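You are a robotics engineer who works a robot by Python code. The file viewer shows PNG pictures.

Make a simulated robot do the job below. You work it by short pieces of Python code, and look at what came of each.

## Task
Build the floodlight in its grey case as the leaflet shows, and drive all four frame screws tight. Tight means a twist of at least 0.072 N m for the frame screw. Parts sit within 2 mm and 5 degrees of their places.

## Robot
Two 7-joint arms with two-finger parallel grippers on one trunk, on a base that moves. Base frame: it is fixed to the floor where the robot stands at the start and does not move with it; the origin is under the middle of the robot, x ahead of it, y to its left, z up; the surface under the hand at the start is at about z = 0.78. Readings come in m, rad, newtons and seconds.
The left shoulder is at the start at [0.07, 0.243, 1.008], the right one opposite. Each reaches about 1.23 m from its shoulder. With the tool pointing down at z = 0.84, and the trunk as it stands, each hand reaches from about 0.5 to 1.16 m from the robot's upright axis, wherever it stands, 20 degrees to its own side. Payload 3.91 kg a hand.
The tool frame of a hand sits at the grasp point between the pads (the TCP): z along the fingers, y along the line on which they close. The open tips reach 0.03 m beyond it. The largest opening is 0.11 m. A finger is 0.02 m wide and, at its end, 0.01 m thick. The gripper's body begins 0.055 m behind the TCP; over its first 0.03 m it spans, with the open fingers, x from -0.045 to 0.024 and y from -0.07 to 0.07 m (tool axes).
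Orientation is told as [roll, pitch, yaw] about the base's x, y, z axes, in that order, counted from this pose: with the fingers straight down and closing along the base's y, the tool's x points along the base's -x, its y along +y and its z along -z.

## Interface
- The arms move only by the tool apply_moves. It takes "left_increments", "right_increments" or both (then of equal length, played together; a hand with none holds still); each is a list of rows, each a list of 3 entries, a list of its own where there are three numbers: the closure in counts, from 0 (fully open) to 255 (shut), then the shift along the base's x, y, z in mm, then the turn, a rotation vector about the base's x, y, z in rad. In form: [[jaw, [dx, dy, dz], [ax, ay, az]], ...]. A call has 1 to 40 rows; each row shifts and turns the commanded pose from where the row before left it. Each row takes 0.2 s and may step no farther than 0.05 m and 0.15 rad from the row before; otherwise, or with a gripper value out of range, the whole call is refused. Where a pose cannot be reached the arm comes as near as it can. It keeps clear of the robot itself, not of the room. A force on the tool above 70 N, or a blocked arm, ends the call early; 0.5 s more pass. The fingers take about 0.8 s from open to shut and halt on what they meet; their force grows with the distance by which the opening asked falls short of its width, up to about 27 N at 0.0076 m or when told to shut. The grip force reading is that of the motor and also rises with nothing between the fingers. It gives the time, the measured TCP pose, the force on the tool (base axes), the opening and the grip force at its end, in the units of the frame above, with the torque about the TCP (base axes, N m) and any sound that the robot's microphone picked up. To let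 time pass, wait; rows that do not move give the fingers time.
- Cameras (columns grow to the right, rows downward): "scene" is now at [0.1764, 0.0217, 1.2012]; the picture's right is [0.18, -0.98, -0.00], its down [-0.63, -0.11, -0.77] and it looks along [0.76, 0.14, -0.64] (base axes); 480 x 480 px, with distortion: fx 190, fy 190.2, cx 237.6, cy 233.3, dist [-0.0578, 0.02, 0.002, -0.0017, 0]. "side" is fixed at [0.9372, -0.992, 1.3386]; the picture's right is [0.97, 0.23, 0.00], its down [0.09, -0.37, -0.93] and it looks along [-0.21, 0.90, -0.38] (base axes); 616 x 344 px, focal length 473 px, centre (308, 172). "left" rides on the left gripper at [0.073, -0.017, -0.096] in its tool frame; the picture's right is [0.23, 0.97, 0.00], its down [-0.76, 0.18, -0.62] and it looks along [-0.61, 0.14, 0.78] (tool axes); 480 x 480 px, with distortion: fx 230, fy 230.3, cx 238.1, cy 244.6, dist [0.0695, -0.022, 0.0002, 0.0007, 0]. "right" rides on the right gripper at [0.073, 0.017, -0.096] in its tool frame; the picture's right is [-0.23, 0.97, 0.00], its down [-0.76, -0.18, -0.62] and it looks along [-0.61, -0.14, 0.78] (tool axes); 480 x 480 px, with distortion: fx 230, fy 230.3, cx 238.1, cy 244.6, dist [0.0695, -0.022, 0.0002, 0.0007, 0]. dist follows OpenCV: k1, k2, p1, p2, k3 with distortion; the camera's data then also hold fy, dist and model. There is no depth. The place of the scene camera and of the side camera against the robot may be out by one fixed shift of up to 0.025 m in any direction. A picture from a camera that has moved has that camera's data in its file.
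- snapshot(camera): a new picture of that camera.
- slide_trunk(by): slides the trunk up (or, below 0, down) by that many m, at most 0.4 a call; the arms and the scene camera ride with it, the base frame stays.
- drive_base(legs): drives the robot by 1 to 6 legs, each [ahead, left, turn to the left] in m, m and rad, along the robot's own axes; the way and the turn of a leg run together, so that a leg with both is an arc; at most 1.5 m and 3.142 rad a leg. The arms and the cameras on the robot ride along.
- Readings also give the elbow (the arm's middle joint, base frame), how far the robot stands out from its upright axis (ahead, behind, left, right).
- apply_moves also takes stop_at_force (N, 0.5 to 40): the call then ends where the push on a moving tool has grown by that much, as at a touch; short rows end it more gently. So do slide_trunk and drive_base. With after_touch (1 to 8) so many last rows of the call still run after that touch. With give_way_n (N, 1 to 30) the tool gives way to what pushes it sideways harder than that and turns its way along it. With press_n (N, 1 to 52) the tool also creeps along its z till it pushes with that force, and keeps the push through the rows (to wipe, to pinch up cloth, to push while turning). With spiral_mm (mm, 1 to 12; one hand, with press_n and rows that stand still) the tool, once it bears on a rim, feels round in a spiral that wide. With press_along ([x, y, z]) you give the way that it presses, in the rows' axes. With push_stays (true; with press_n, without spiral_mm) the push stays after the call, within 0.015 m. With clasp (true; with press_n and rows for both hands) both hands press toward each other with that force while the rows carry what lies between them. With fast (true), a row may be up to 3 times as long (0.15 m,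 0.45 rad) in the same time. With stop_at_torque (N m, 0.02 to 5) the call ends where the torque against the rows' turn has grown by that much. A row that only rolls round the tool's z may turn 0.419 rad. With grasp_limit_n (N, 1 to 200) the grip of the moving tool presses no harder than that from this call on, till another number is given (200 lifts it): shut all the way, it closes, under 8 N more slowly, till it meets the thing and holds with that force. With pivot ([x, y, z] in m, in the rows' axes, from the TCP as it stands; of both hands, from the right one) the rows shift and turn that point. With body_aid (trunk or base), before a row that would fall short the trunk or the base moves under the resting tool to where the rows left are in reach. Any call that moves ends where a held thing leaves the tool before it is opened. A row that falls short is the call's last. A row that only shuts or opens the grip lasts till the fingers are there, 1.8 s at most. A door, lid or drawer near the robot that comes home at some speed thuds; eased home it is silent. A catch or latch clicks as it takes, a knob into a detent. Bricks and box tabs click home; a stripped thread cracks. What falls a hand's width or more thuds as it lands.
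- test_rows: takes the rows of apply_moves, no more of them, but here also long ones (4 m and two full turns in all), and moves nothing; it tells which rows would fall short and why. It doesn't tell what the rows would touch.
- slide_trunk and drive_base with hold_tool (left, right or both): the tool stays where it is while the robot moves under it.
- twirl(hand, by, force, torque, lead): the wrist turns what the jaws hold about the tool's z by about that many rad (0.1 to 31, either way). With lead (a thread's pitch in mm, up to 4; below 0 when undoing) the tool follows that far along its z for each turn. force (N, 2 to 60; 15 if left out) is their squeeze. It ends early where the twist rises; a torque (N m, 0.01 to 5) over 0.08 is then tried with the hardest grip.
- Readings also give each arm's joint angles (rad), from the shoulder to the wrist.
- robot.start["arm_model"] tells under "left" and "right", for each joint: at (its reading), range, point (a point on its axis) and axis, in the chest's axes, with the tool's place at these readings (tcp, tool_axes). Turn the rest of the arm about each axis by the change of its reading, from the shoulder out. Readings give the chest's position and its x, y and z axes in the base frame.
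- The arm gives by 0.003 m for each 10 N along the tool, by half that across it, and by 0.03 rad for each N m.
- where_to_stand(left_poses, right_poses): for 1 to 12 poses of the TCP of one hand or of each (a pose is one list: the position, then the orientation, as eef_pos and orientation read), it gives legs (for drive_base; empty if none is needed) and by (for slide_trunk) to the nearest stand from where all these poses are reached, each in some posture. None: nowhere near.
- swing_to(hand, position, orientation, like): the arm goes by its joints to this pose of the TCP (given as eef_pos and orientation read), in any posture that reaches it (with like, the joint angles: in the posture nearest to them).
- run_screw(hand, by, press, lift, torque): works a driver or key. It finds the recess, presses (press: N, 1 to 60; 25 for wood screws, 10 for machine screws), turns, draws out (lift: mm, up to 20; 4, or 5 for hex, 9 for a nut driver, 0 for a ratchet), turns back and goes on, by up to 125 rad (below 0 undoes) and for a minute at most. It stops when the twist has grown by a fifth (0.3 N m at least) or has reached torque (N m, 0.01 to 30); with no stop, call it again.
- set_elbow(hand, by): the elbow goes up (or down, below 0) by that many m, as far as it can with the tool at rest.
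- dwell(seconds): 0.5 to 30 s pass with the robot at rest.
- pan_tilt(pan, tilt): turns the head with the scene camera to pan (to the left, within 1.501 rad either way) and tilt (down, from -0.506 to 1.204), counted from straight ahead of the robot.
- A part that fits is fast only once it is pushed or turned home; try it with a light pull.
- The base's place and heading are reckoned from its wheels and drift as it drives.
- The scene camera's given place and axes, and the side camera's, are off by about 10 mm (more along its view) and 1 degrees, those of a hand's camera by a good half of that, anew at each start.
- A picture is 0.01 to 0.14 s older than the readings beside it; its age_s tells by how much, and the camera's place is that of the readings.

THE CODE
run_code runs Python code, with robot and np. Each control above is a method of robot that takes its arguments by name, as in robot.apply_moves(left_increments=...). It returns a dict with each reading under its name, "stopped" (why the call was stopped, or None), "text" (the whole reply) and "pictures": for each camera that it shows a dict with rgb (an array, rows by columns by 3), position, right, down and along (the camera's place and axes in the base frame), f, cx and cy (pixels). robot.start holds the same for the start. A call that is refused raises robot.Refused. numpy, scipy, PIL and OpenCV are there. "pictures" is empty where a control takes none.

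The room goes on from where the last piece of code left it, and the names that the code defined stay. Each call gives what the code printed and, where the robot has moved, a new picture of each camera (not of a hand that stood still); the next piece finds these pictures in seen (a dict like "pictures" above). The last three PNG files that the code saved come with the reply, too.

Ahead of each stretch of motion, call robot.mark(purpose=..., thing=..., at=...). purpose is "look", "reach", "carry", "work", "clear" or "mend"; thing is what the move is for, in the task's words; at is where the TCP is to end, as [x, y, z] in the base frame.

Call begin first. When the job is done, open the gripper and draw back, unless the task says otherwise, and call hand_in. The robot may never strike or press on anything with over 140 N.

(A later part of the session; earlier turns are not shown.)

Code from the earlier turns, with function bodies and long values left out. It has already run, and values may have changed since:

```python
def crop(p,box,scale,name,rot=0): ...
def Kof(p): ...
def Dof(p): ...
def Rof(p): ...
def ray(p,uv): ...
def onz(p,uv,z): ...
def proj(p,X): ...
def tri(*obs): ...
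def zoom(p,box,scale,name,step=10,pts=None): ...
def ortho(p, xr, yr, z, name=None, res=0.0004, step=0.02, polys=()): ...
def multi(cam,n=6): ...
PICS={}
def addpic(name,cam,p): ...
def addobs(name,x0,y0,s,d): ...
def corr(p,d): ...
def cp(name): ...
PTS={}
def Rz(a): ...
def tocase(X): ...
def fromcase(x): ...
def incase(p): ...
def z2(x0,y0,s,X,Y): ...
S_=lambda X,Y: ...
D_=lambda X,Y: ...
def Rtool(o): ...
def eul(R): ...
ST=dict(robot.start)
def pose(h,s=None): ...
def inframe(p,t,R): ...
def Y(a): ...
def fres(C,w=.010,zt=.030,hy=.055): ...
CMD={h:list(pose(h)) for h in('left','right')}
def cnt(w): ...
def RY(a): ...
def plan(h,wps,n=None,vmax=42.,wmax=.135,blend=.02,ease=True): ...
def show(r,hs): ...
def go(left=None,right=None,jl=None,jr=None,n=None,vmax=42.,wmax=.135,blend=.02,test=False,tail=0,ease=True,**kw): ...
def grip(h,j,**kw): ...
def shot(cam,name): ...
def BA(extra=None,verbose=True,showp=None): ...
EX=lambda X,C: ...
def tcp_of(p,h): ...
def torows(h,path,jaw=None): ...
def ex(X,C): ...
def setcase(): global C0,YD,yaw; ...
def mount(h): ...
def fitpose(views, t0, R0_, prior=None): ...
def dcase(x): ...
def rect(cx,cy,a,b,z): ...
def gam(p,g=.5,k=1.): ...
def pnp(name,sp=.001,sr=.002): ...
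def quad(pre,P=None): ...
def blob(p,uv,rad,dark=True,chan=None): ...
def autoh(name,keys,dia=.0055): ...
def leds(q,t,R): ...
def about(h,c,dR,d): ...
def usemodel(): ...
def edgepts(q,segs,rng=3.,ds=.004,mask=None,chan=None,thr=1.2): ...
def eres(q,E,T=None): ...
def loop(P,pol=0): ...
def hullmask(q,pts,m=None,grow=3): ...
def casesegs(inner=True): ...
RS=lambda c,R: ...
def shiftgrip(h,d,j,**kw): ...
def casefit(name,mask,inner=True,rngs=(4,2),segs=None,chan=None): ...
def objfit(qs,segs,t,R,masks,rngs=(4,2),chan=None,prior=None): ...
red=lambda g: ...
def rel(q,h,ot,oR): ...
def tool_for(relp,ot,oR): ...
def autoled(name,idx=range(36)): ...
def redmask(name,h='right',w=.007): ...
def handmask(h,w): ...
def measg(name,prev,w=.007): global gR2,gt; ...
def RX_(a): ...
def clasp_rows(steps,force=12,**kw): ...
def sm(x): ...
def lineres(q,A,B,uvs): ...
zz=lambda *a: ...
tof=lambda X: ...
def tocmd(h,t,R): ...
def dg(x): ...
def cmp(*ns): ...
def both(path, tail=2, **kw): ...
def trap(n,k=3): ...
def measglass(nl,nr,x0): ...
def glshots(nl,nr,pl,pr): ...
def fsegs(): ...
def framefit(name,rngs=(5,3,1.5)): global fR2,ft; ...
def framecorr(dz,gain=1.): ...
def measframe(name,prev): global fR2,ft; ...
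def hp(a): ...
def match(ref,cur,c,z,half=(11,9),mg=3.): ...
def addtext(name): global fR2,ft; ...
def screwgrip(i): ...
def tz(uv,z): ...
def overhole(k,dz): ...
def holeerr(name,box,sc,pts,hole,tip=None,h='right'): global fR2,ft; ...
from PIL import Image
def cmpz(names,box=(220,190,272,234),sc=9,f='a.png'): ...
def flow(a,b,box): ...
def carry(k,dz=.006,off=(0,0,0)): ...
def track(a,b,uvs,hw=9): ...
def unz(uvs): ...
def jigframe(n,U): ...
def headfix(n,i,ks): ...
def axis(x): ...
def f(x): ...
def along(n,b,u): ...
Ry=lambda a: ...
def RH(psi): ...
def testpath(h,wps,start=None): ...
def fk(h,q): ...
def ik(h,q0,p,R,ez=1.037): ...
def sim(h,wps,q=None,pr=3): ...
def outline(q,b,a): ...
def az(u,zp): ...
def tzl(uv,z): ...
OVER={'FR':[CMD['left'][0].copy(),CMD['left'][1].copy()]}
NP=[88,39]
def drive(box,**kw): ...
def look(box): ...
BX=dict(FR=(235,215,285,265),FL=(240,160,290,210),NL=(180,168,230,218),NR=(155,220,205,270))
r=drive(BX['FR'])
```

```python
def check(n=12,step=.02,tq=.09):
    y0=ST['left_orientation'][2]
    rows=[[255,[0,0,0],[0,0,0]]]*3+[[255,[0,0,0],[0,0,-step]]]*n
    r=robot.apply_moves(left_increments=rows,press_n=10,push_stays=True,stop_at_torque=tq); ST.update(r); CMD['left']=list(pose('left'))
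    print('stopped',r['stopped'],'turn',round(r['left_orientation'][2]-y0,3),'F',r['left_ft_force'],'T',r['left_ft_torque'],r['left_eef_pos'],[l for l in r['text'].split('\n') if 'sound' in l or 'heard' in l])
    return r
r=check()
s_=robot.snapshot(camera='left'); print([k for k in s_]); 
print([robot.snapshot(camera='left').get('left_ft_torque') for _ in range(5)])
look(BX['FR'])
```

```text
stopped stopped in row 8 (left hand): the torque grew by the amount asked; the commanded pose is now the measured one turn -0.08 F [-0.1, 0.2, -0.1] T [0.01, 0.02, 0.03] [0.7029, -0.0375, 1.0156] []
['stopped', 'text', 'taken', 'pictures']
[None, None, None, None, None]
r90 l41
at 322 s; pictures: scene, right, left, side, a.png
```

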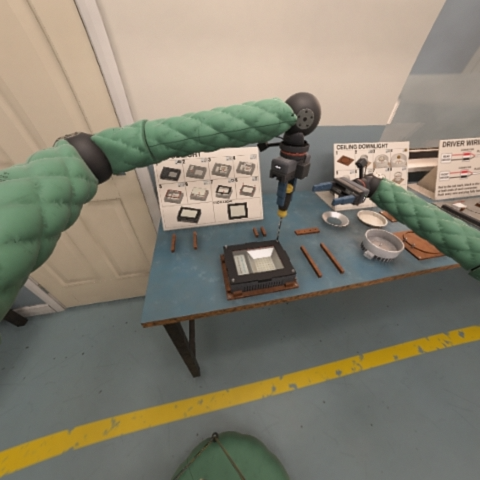

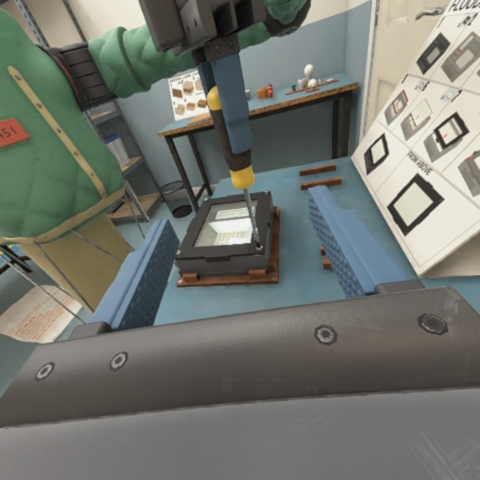

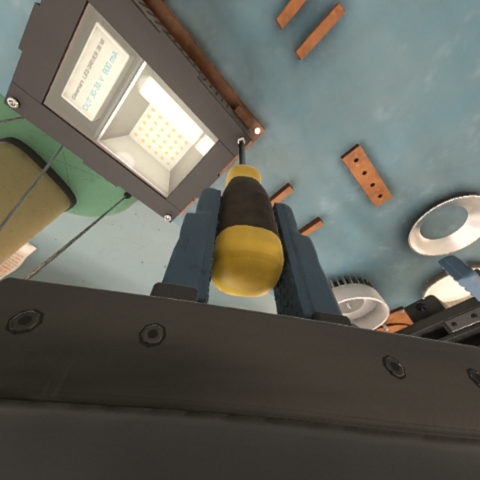

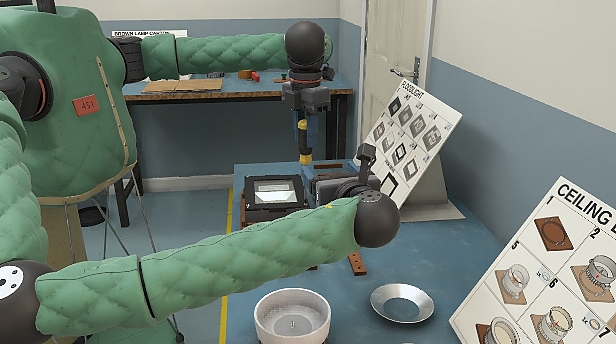

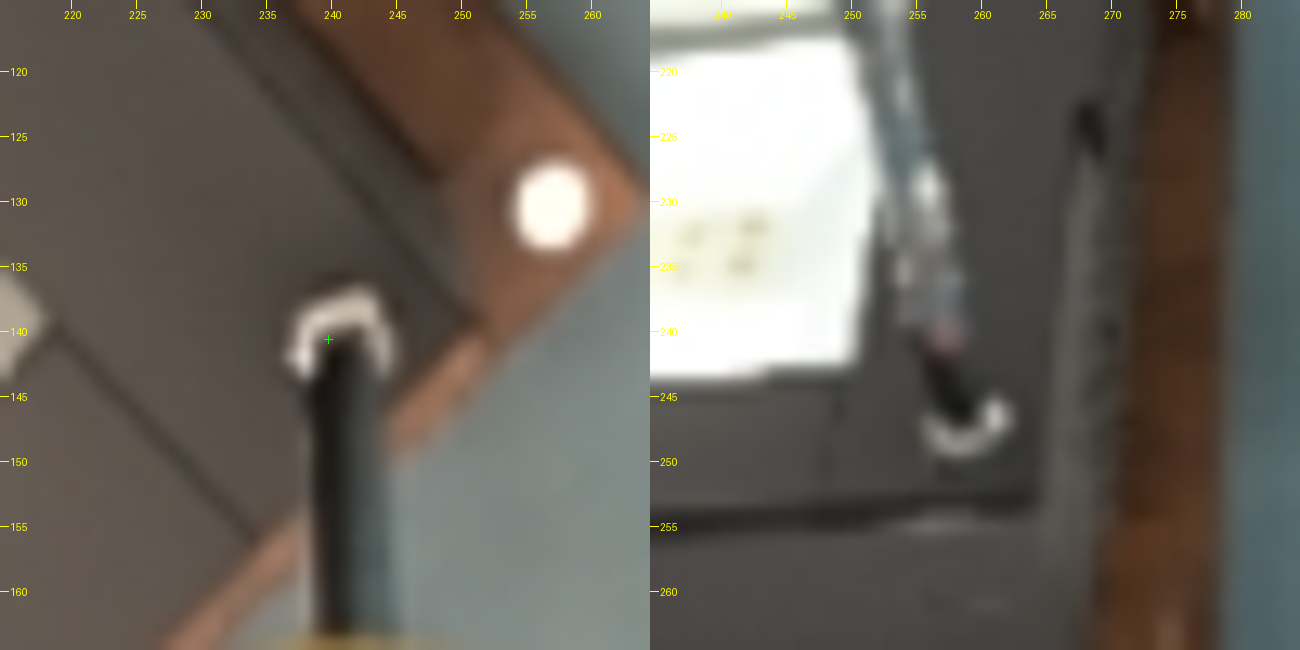

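```python
DT=tzl((240.6,141.2),.179); print(DT)
def goto(k,yawd=18,dz=.0065):
    c,Rc=CMD['left']; R=RY(yawd); tgt=PTS['H'+k]+[0,0,dz]-R@DT+OFFL
    robot.mark(purpose='carry',thing='screwdriver',at=list(map(float,tgt)))
    q7=ST['left_joint angles'][6]; y0=np.degrees(eul(Rc)[2]); dy=(yawd-y0)%360
    if q7+np.radians(dy)>3.6: dy-=360
    print('yaw',y0,'turn',dy)
    a=np.r_[c[:2],1.038]; b=np.r_[tgt[:2],1.038]
    r=go(left=[(c+[0,0,.012],Rc),(a,RY(y0+.06*dy)),((a+b)/2,RY(y0+.53*dy)),(b,R),(tgt,R)],blend=.008,wmax=.145)
    look(BX[k])
p,Rc=pose('left'); OFFL=np.r_[(p+Rc@DT-PTS['HFR'])[:2],0]; print(OFFL,(p+Rc@DT-PTS['HFR']))
goto('NL')
```

```text
[-0.0016 -0.0013  0.179 ]
[-0.0018  0.0017  0.    ] [-0.0018  0.0017 -0.0024]
yaw -126.73826428293809 turn 144.73826428293808
t 326.8 stopped: None {"left joints allow a turn about the tool's z of": [4.887, -1.047]}
left [0.5084, 0.0807, 1.0248] [ 0.34  0.   18.11] err [-2.3  1.6  0.3] [0.33 0.11 0.11] F [-0.6, 0.3, -0.1] T [0.02, 0.02, -0.04] w 0.0296 g 27.1 q [1.723, 0.738, -1.459, 2.349, 1.794, -1.649, 1.941]
base [0.002, -0.0016, -0.0] chest [0.0108, -0.0013, 1.1066]
r91 l42
at 327 s; pictures: scene, right, left, side, a.png
```

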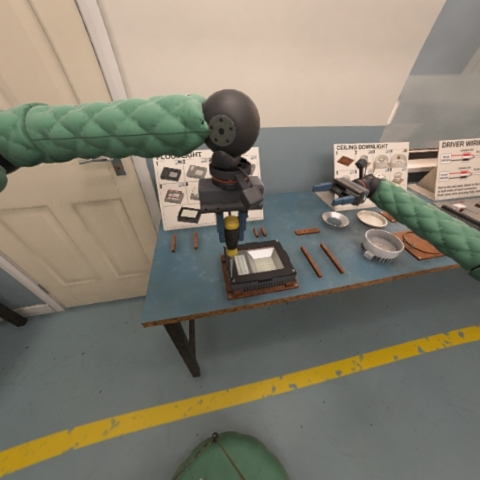

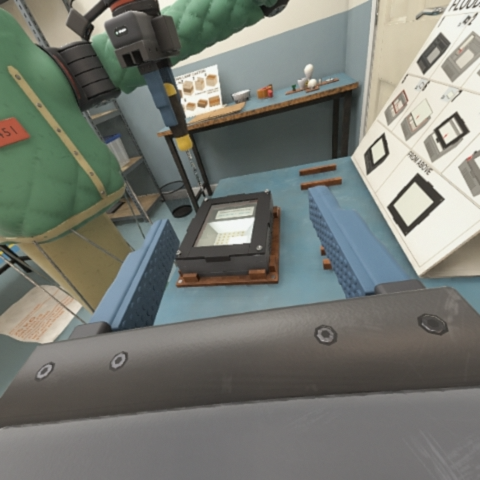

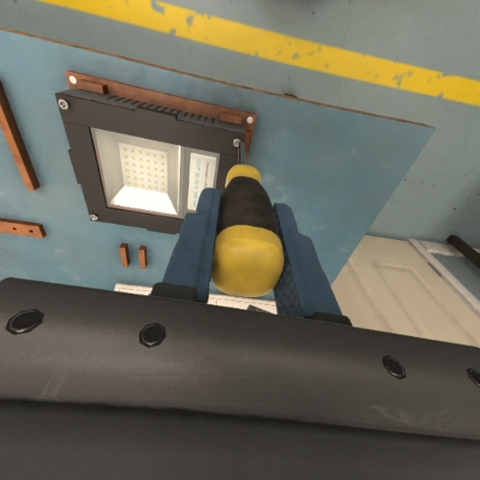

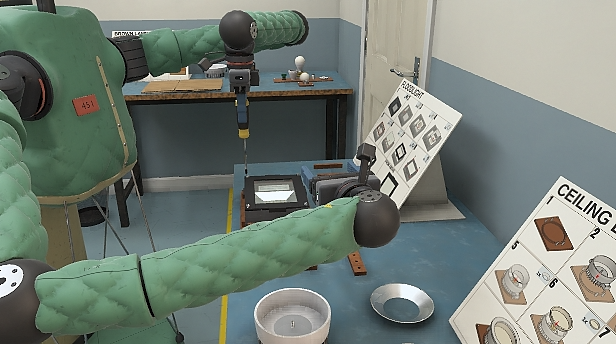

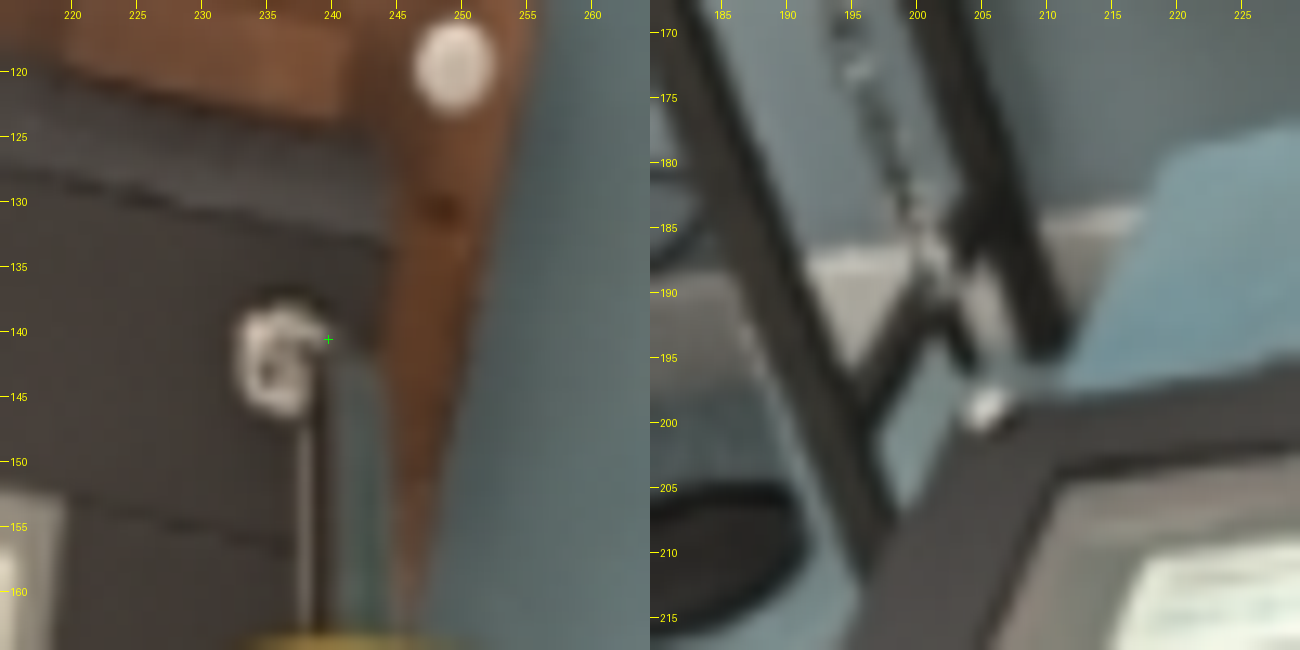

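```python
def aim(k,uv,dz=.006,move=True):
    p,R=pose('left'); d=tzl(uv,.179+dz)-DT; d[2]=0; d=R@d; d[2]=0; print('move',d*1000)
    if move:
        r=go(left=[(CMD['left'][0]+d,None)],n=2); look(BX[k])
aim('NL',(236.3,142.0))
```

```text
move [ 4.488  -2.7517  0.    ]
t 327.4 stopped: None {"left joints allow a turn about the tool's z of": [4.887, -1.047]}
left [0.5153, 0.0784, 1.024] [ 0.4  -0.06 18.05] err [ 0.2  2.1 -0.5] [0.4  0.07 0.05] F [-0.9, -0.3, -1.1] T [-0.01, 0.02, 0.01] w 0.0296 g 27.3 q [1.721, 0.733, -1.459, 2.337, 1.791, -1.649, 1.934]
base [0.002, -0.0016, -0.0] chest [0.0107, -0.0014, 1.1067]
r92 l43
at 327 s; pictures: scene, left, side, a.png
```

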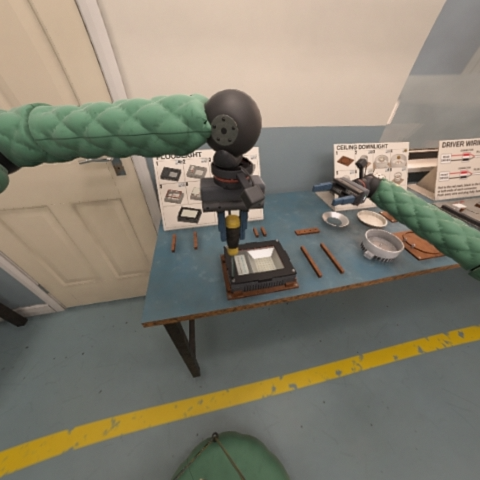

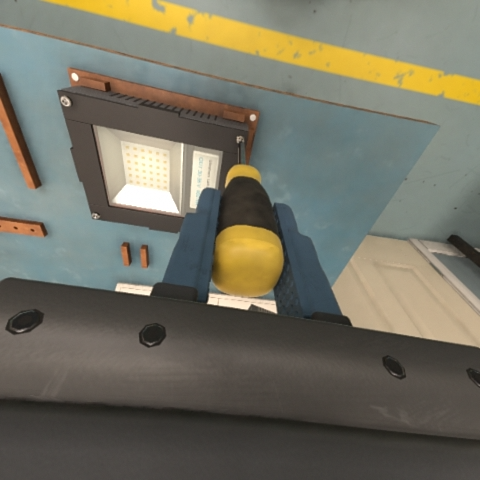

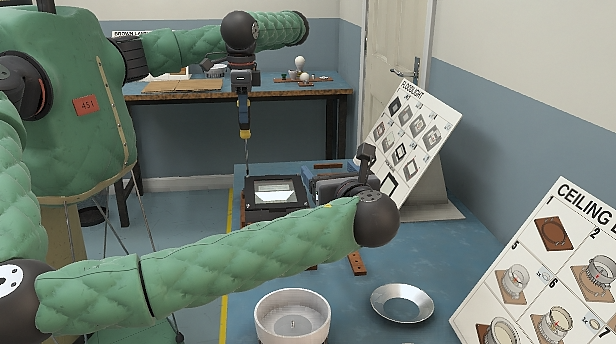

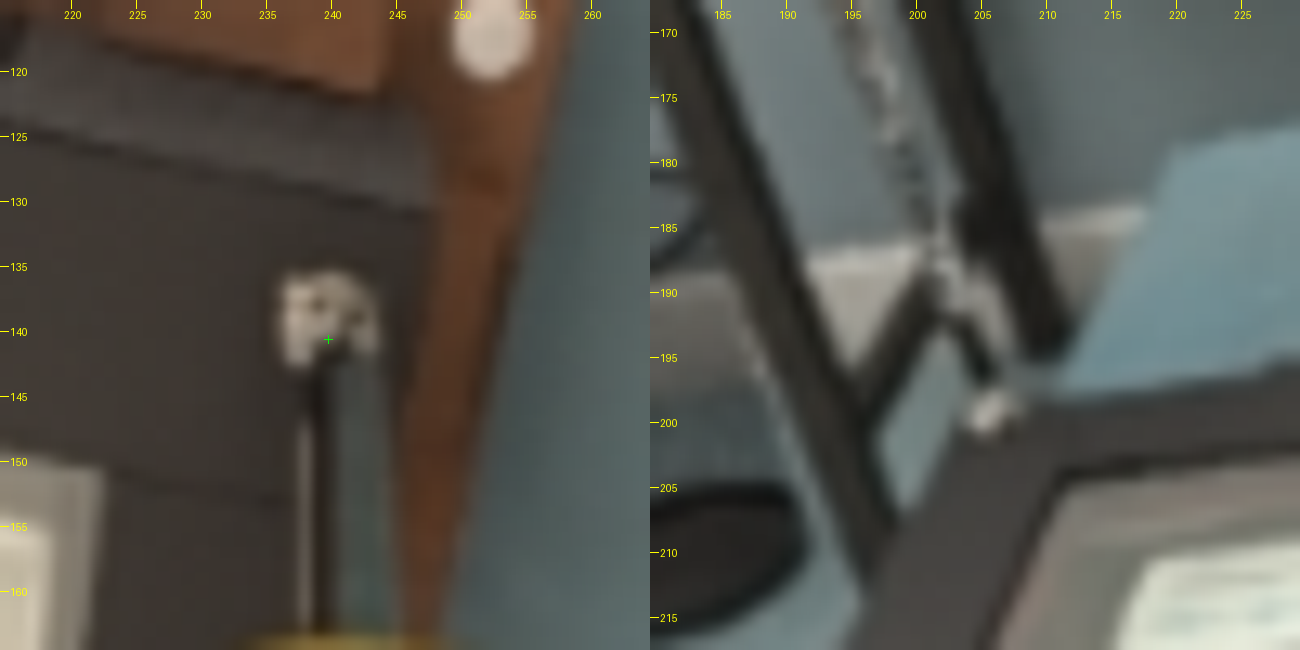

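```python
aim('NL',(239.7,139.4),move=False)
OVER['NL']=[CMD['left'][0].copy(),CMD['left'][1].copy()]
robot.mark(purpose='work',thing='frame screw (near left)',at=list(map(float,CMD['left'][0]-[0,0,.01])))
r=drive(BX['NL'])
```

```text
move [ 0.2898 -0.9537  0.    ]
dt 57.9 stopped None
time: 385.3
left_eef_pos: [0.5153, 0.0769, 1.0221]
left_orientation: [0.0, -0.005, 2.24]
left_ft_force: [0.4, 0.0, -1.7]
left_ft_torque: [0.0, 0.0, 0.01]
left_width: 0.0296
left_joint angles: [1.478, 0.688, -1.199, 2.337, 1.731, -1.848, -2.384]
turned: 9.146
r93 l44
at 385 s; pictures: scene, right, left, side, a.png
```

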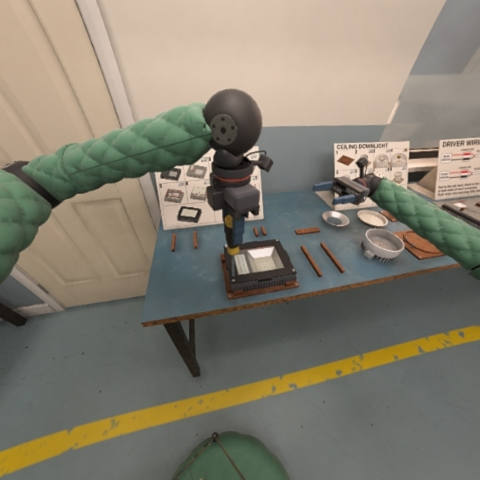

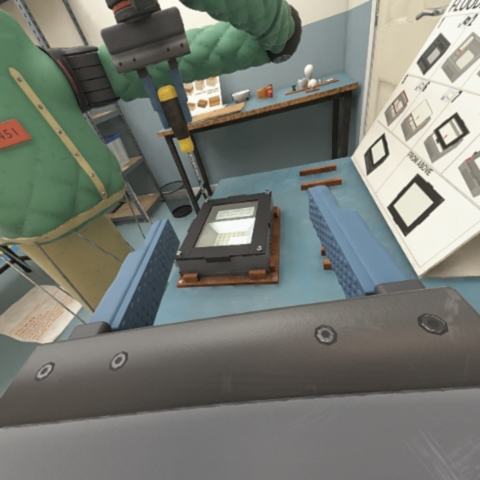

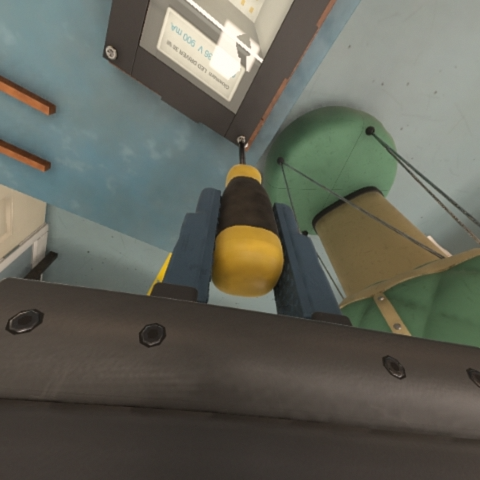

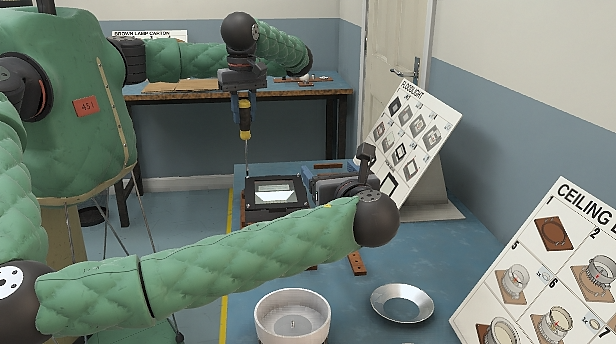

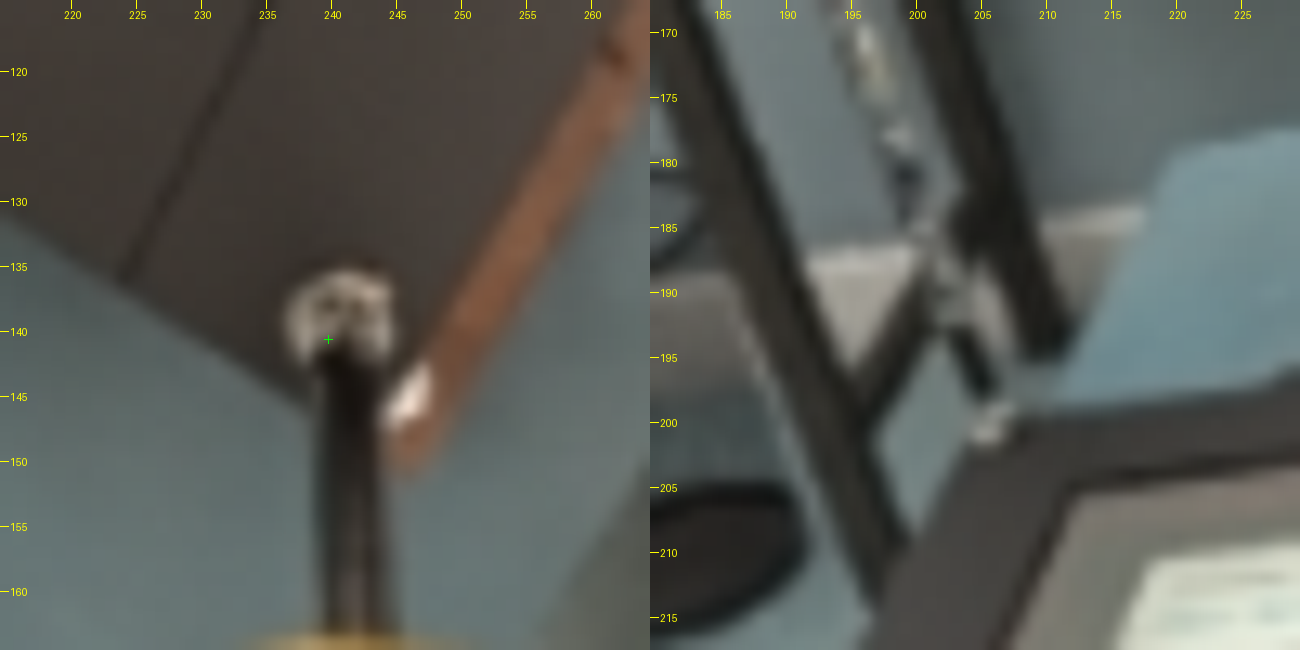

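```python
r=drive(BX['NL'])
cmpz(['r85','r89','r93','r94'],box=(170,180,280,290),sc=3,f='b.png')
```

```text
dt 41.1 stopped the twist has grown
time: 426.4
left_eef_pos: [0.5146, 0.081, 1.0146]
left_orientation: [-0.003, 0.001, -0.973]
left_ft_force: [-0.1, -0.4, 1.1]
left_ft_torque: [0.02, -0.06, 0.0]
left_width: 0.0296
left_joint angles: [1.702, 0.738, -1.452, 2.34, 1.778, -1.649, 0.642]
turned: 12.776
stopped: the twist has grown
r94 l45
at 426 s; pictures: scene, right, left, side, a.png, b.png
```

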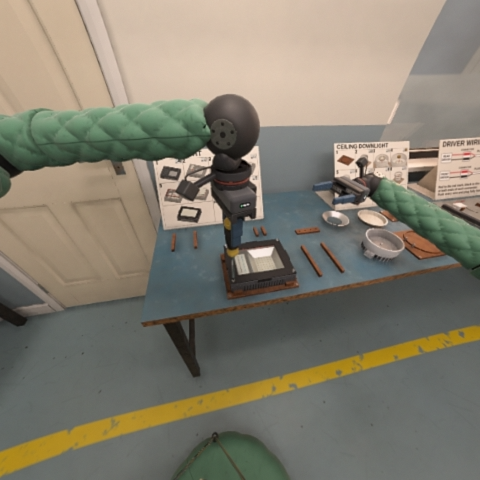

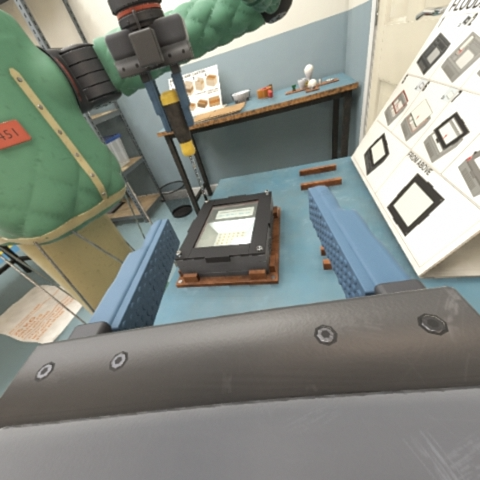

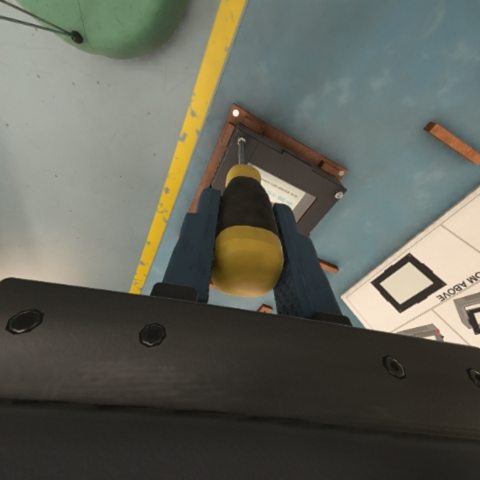

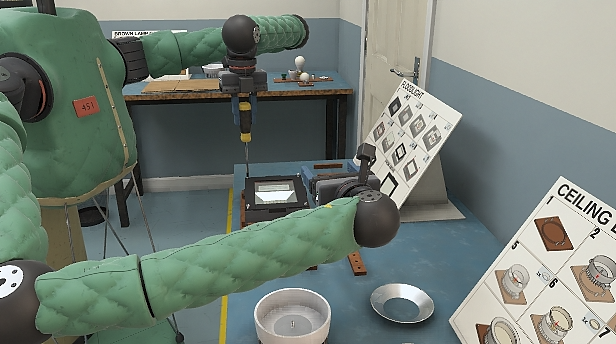

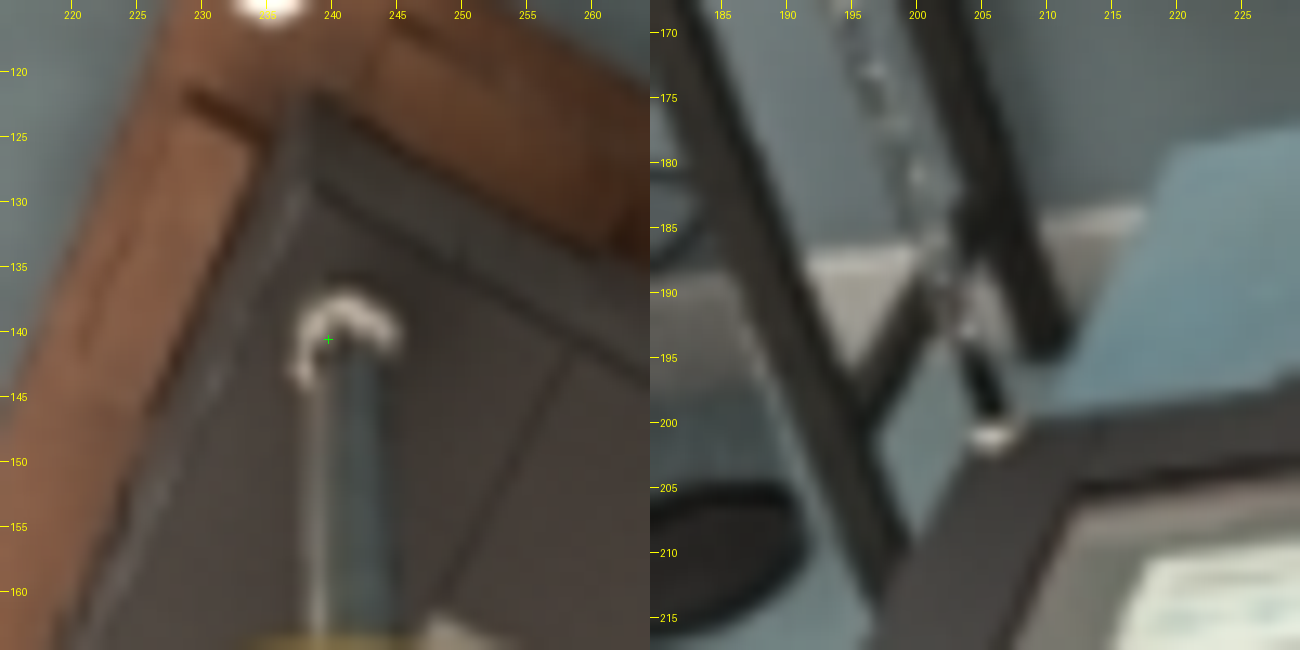

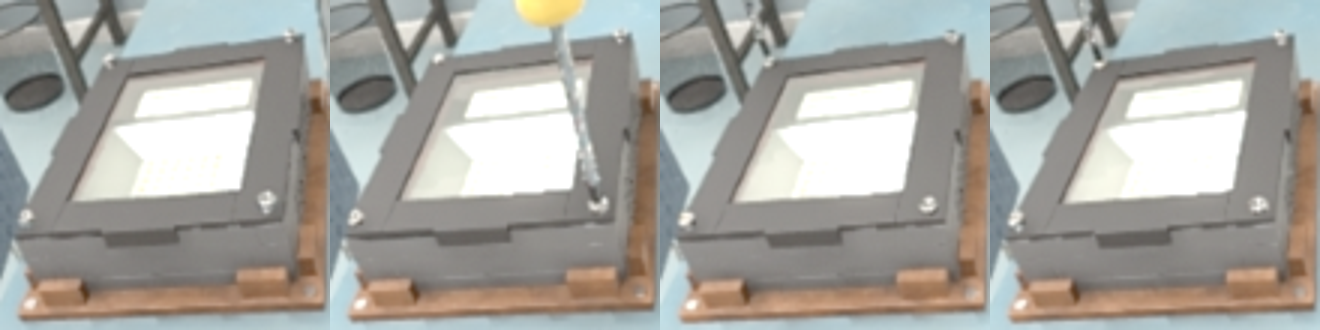

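```python
r=check(n=16)
```

```text
stopped stopped in row 13 (left hand): the torque grew by the amount asked; the commanded pose is now the measured one turn -0.155 F [-1.2, -0.9, 0.8] T [-0.05, -0.04, 0.0] [0.5155, 0.0798, 1.0142] []
at 429 s; pictures: scene, left, side
```

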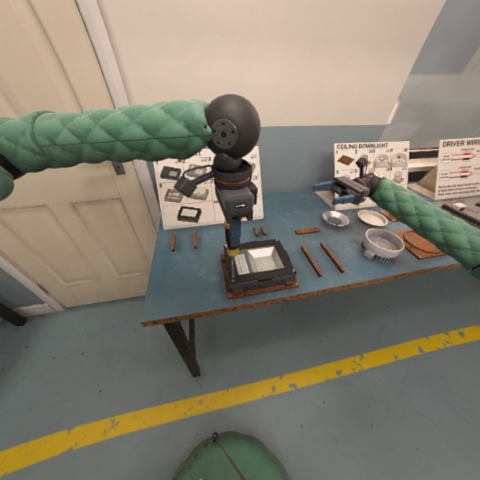

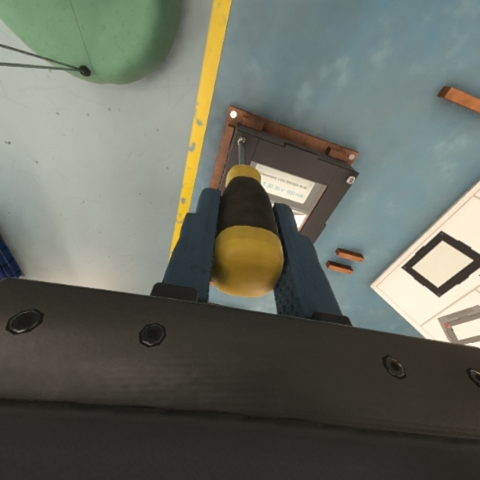

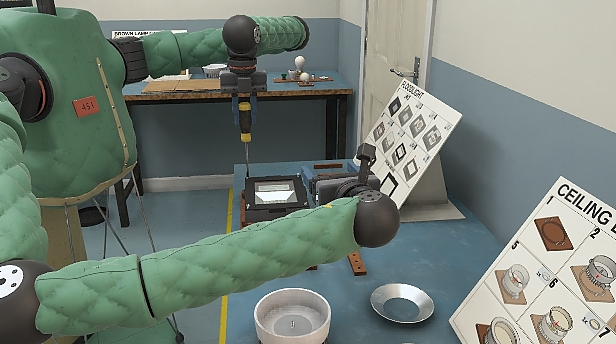

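```python
DT=tzl((241.0,141.2),.179)
p,Rc=pose('left'); o=np.r_[(p+Rc@DT-PTS['HNL'])[:2],0]; print(o); OFFL=o*.6+[.001,-.0012,0]
goto('FL',25)
```

```text
[-0.0003  0.0016  0.    ]
yaw -64.62963929075684 turn 89.62963929075684
t 432.7 stopped: None {"left joints allow a turn about the tool's z of": [4.712, -1.222]}
left [0.6386, 0.125, 1.0245] [ 0.29  0.   24.92] err [-0.2  0.2 -0. ] [ 0.26  0.12 -0.08] F [0.3, 0.9, -1.3] T [-0.03, 0.0, 0.03] w 0.0296 g 26.9 q [1.747, 0.789, -1.548, 2.108, 1.744, -1.634, 1.763]
base [0.002, -0.0016, -0.0] chest [0.0108, 0.0008, 1.1106]
r95 l46
at 433 s; pictures: scene, right, left, side, a.png
```

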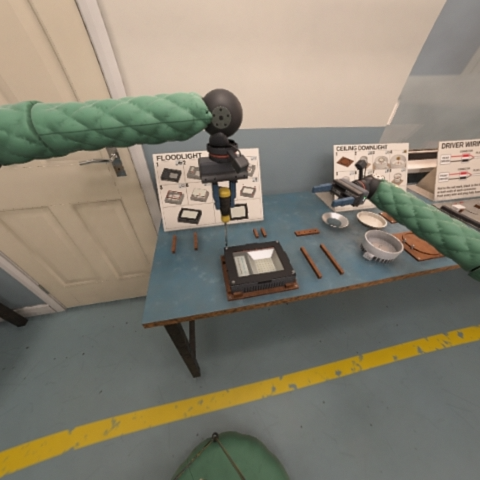

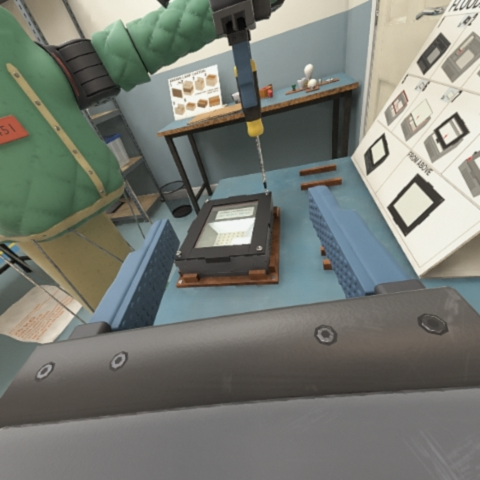

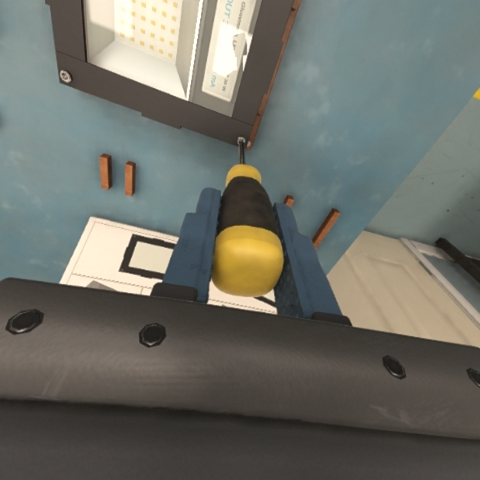

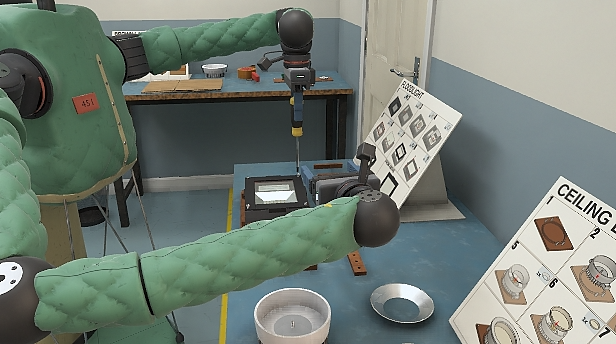

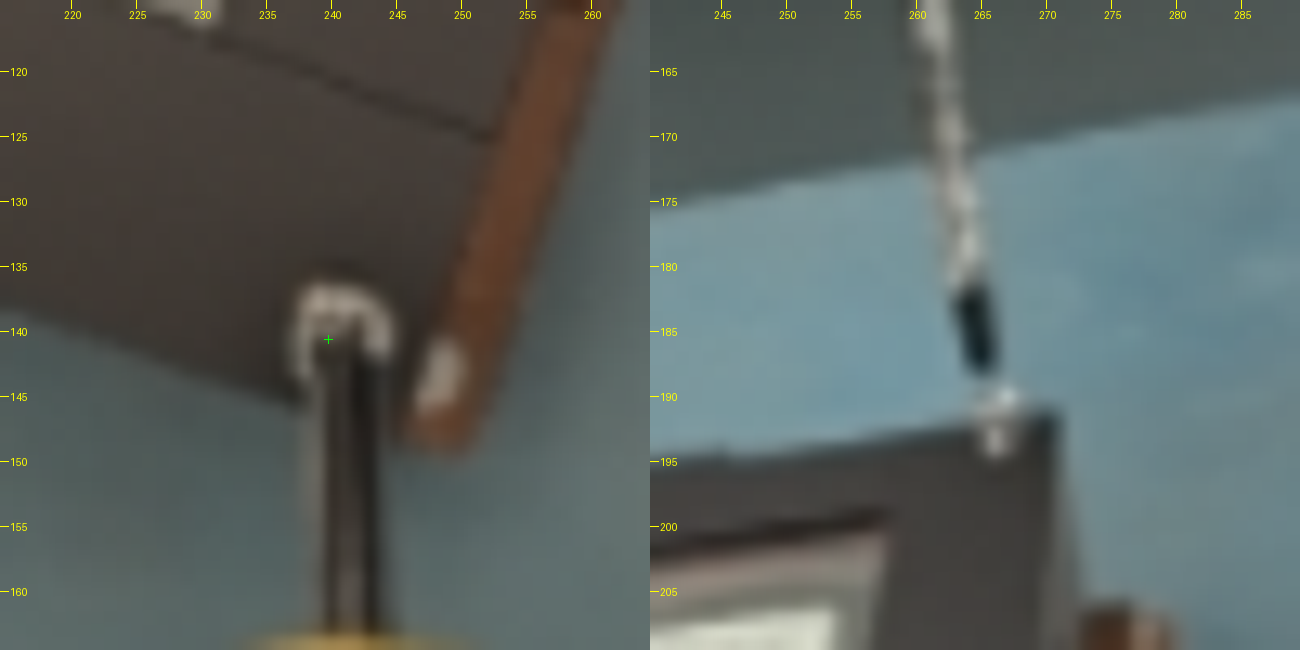

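```python
aim('FL',(240.7,140.5),dz=.004,move=False)
robot.mark(purpose='work',thing='frame screw (far left)',at=list(map(float,CMD['left'][0]-[0,0,.01])))
r=drive(BX['FL'])
```

```text
move [ 0.4542 -0.0268  0.    ]
dt 61.1 stopped None
time: 493.8
left_eef_pos: [0.6402, 0.1248, 1.0219]
left_orientation: [-0.003, -0.005, 2.788]
left_ft_force: [0.1, -0.4, -0.6]
left_ft_torque: [0.02, 0.0, 0.0]
left_width: 0.0296
left_joint angles: [1.506, 0.761, -1.272, 2.105, 1.653, -1.813, -2.147]
turned: 10.385
r96 l47
at 494 s; pictures: scene, right, left, side, a.png
```

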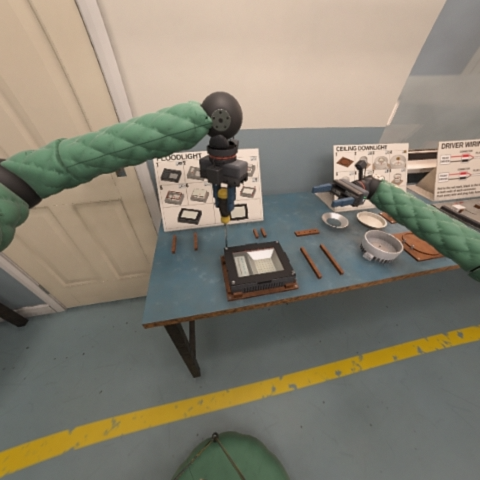

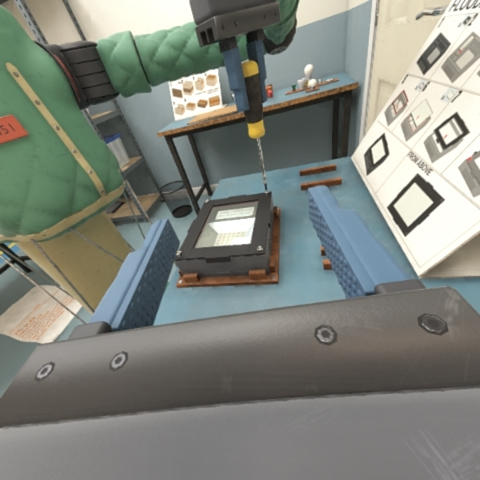

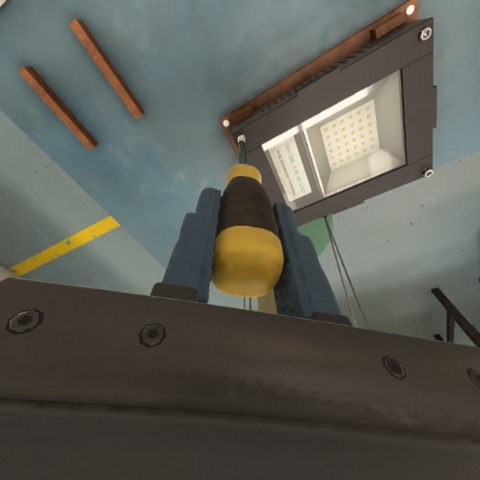

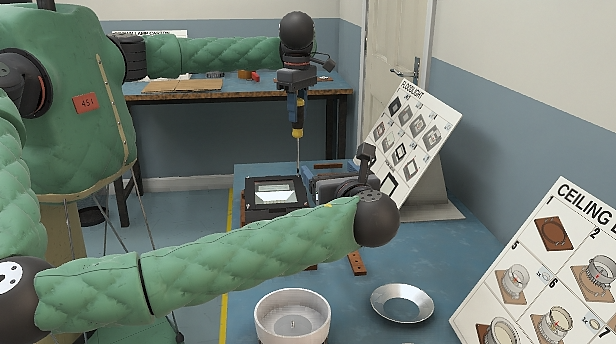

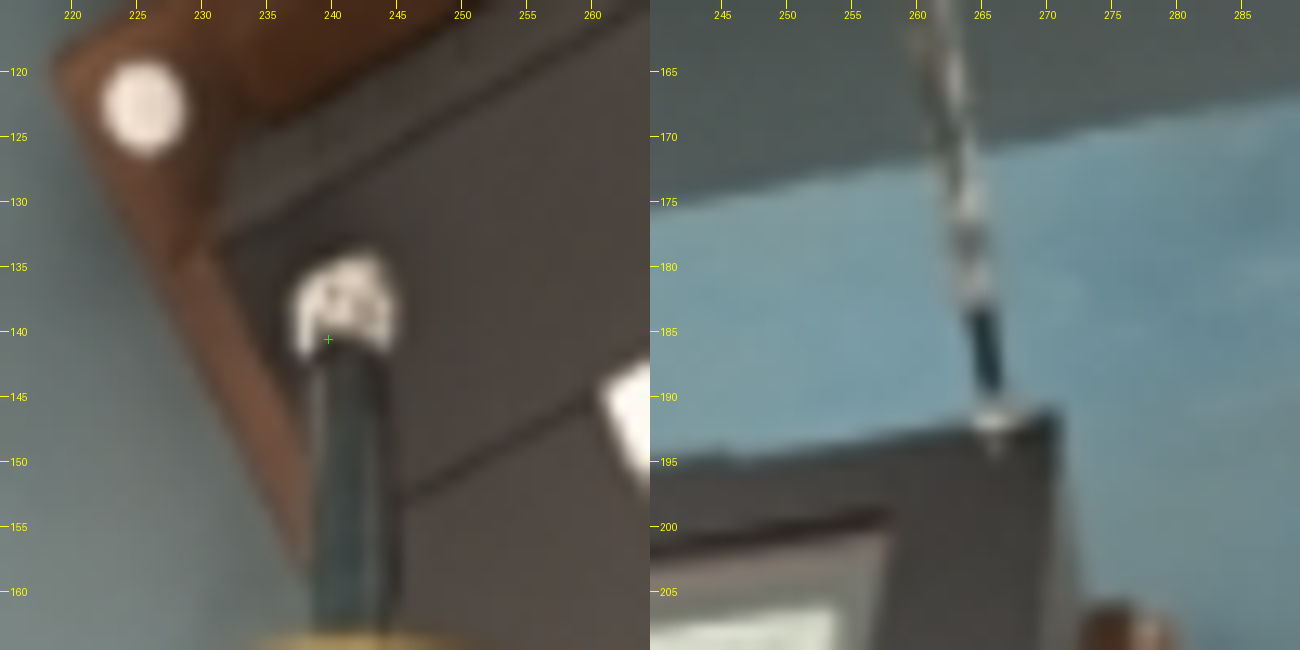

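```python
r=drive(BX['FL'])
```

```text
dt 45.5 stopped the twist has grown
time: 539.3
left_eef_pos: [0.6404, 0.126, 1.015]
left_orientation: [-0.002, 0.007, -0.779]
left_ft_force: [-0.7, 0.3, 1.7]
left_ft_torque: [0.0, -0.03, -0.02]
left_width: 0.0296
left_joint angles: [1.569, 0.775, -1.363, 2.105, 1.672, -1.751, 0.559]
turned: 13.265
stopped: the twist has grown
r97 l48
at 539 s; pictures: scene, left, side, a.png
```

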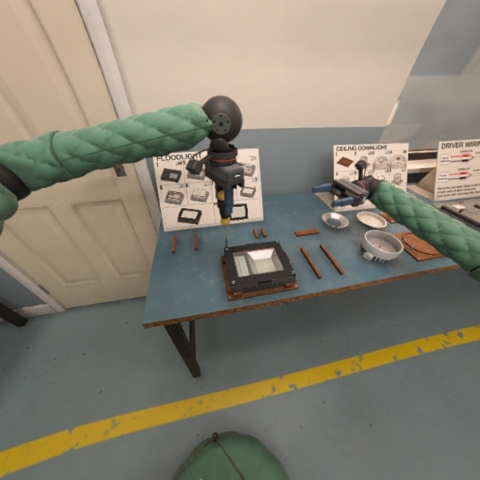

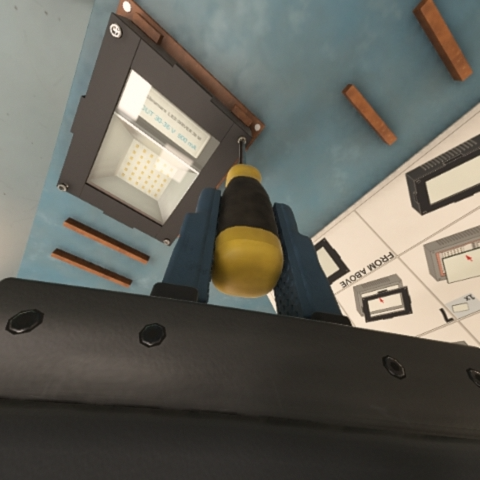

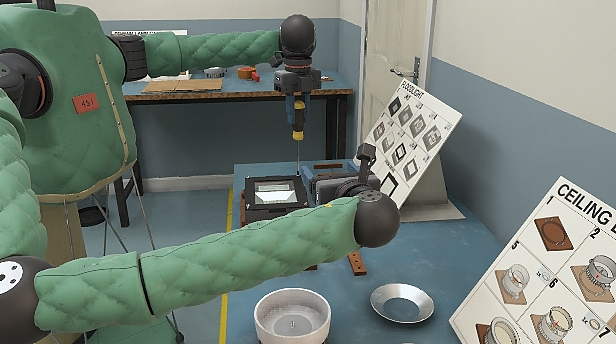

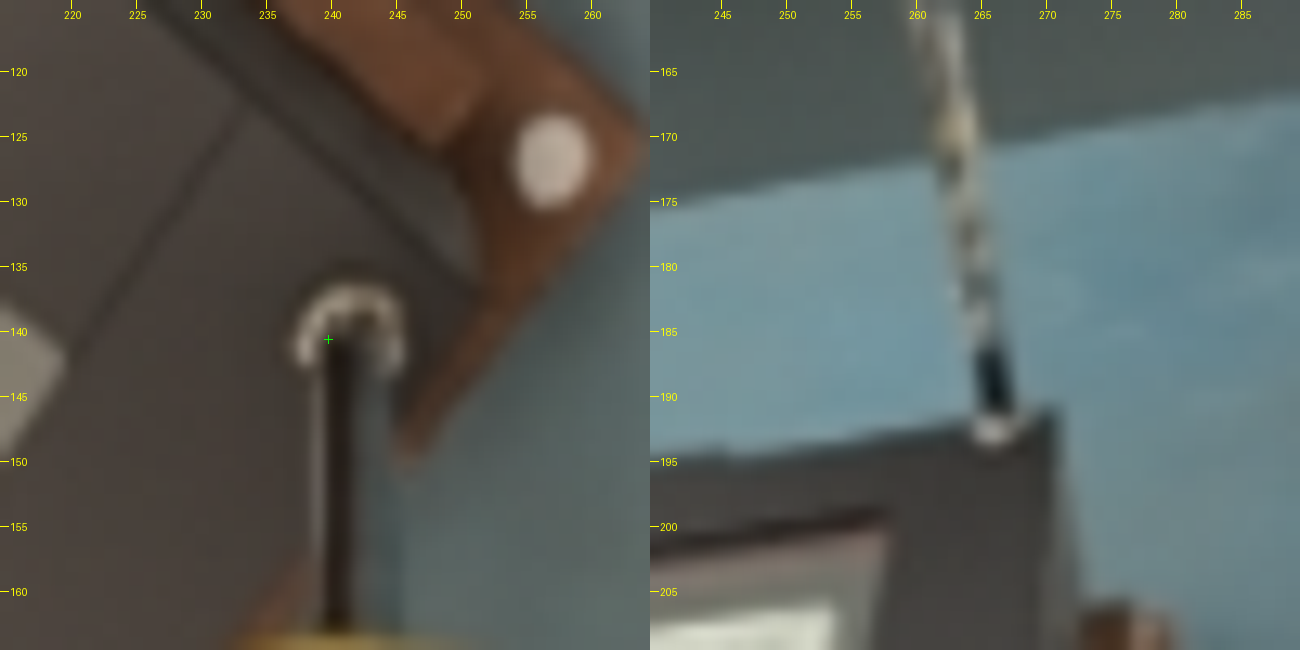

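```python
p0,R0_=pose('left')
r=check(n=16)
assert r['stopped'] and 'torque grew' in r['stopped']
DT=tzl((241.3,140.8),.179)
p,Rc=pose('left'); o=np.r_[(p+Rc@DT-PTS['HFL'])[:2],0]; print(o); OFFL=o*.6+[.0005,-.0005,0]
goto('NR',15,dz=.0075)
```

```text
stopped stopped in row 9 (left hand): the torque grew by the amount asked; the commanded pose is now the measured one turn -0.076 F [0.4, 0.4, 0.8] T [-0.03, -0.02, 0.02] [0.6403, 0.1265, 1.015] []
[-0.0005  0.0002  0.    ]
yaw -48.98789148368539 turn 63.98789148368539
t 544.1 stopped: None {"left joints allow a turn about the tool's z of": [4.887, -1.047]}
left [0.5771, -0.0859, 1.0244] [ 0.17  0.06 14.95] err [ 0.9  0.6 -1.1] [ 0.15  0.1  -0.05] F [0.3, -0.1, -0.7] T [-0.03, -0.01, 0.0] w 0.0296 g 26.9 q [1.644, 0.384, -1.422, 2.053, 1.703, -1.696, 1.943]
base [0.002, -0.0016, -0.0] chest [0.0124, -0.0025, 1.1113]
r98 l49
at 544 s; pictures: scene, right, left, side, a.png
```

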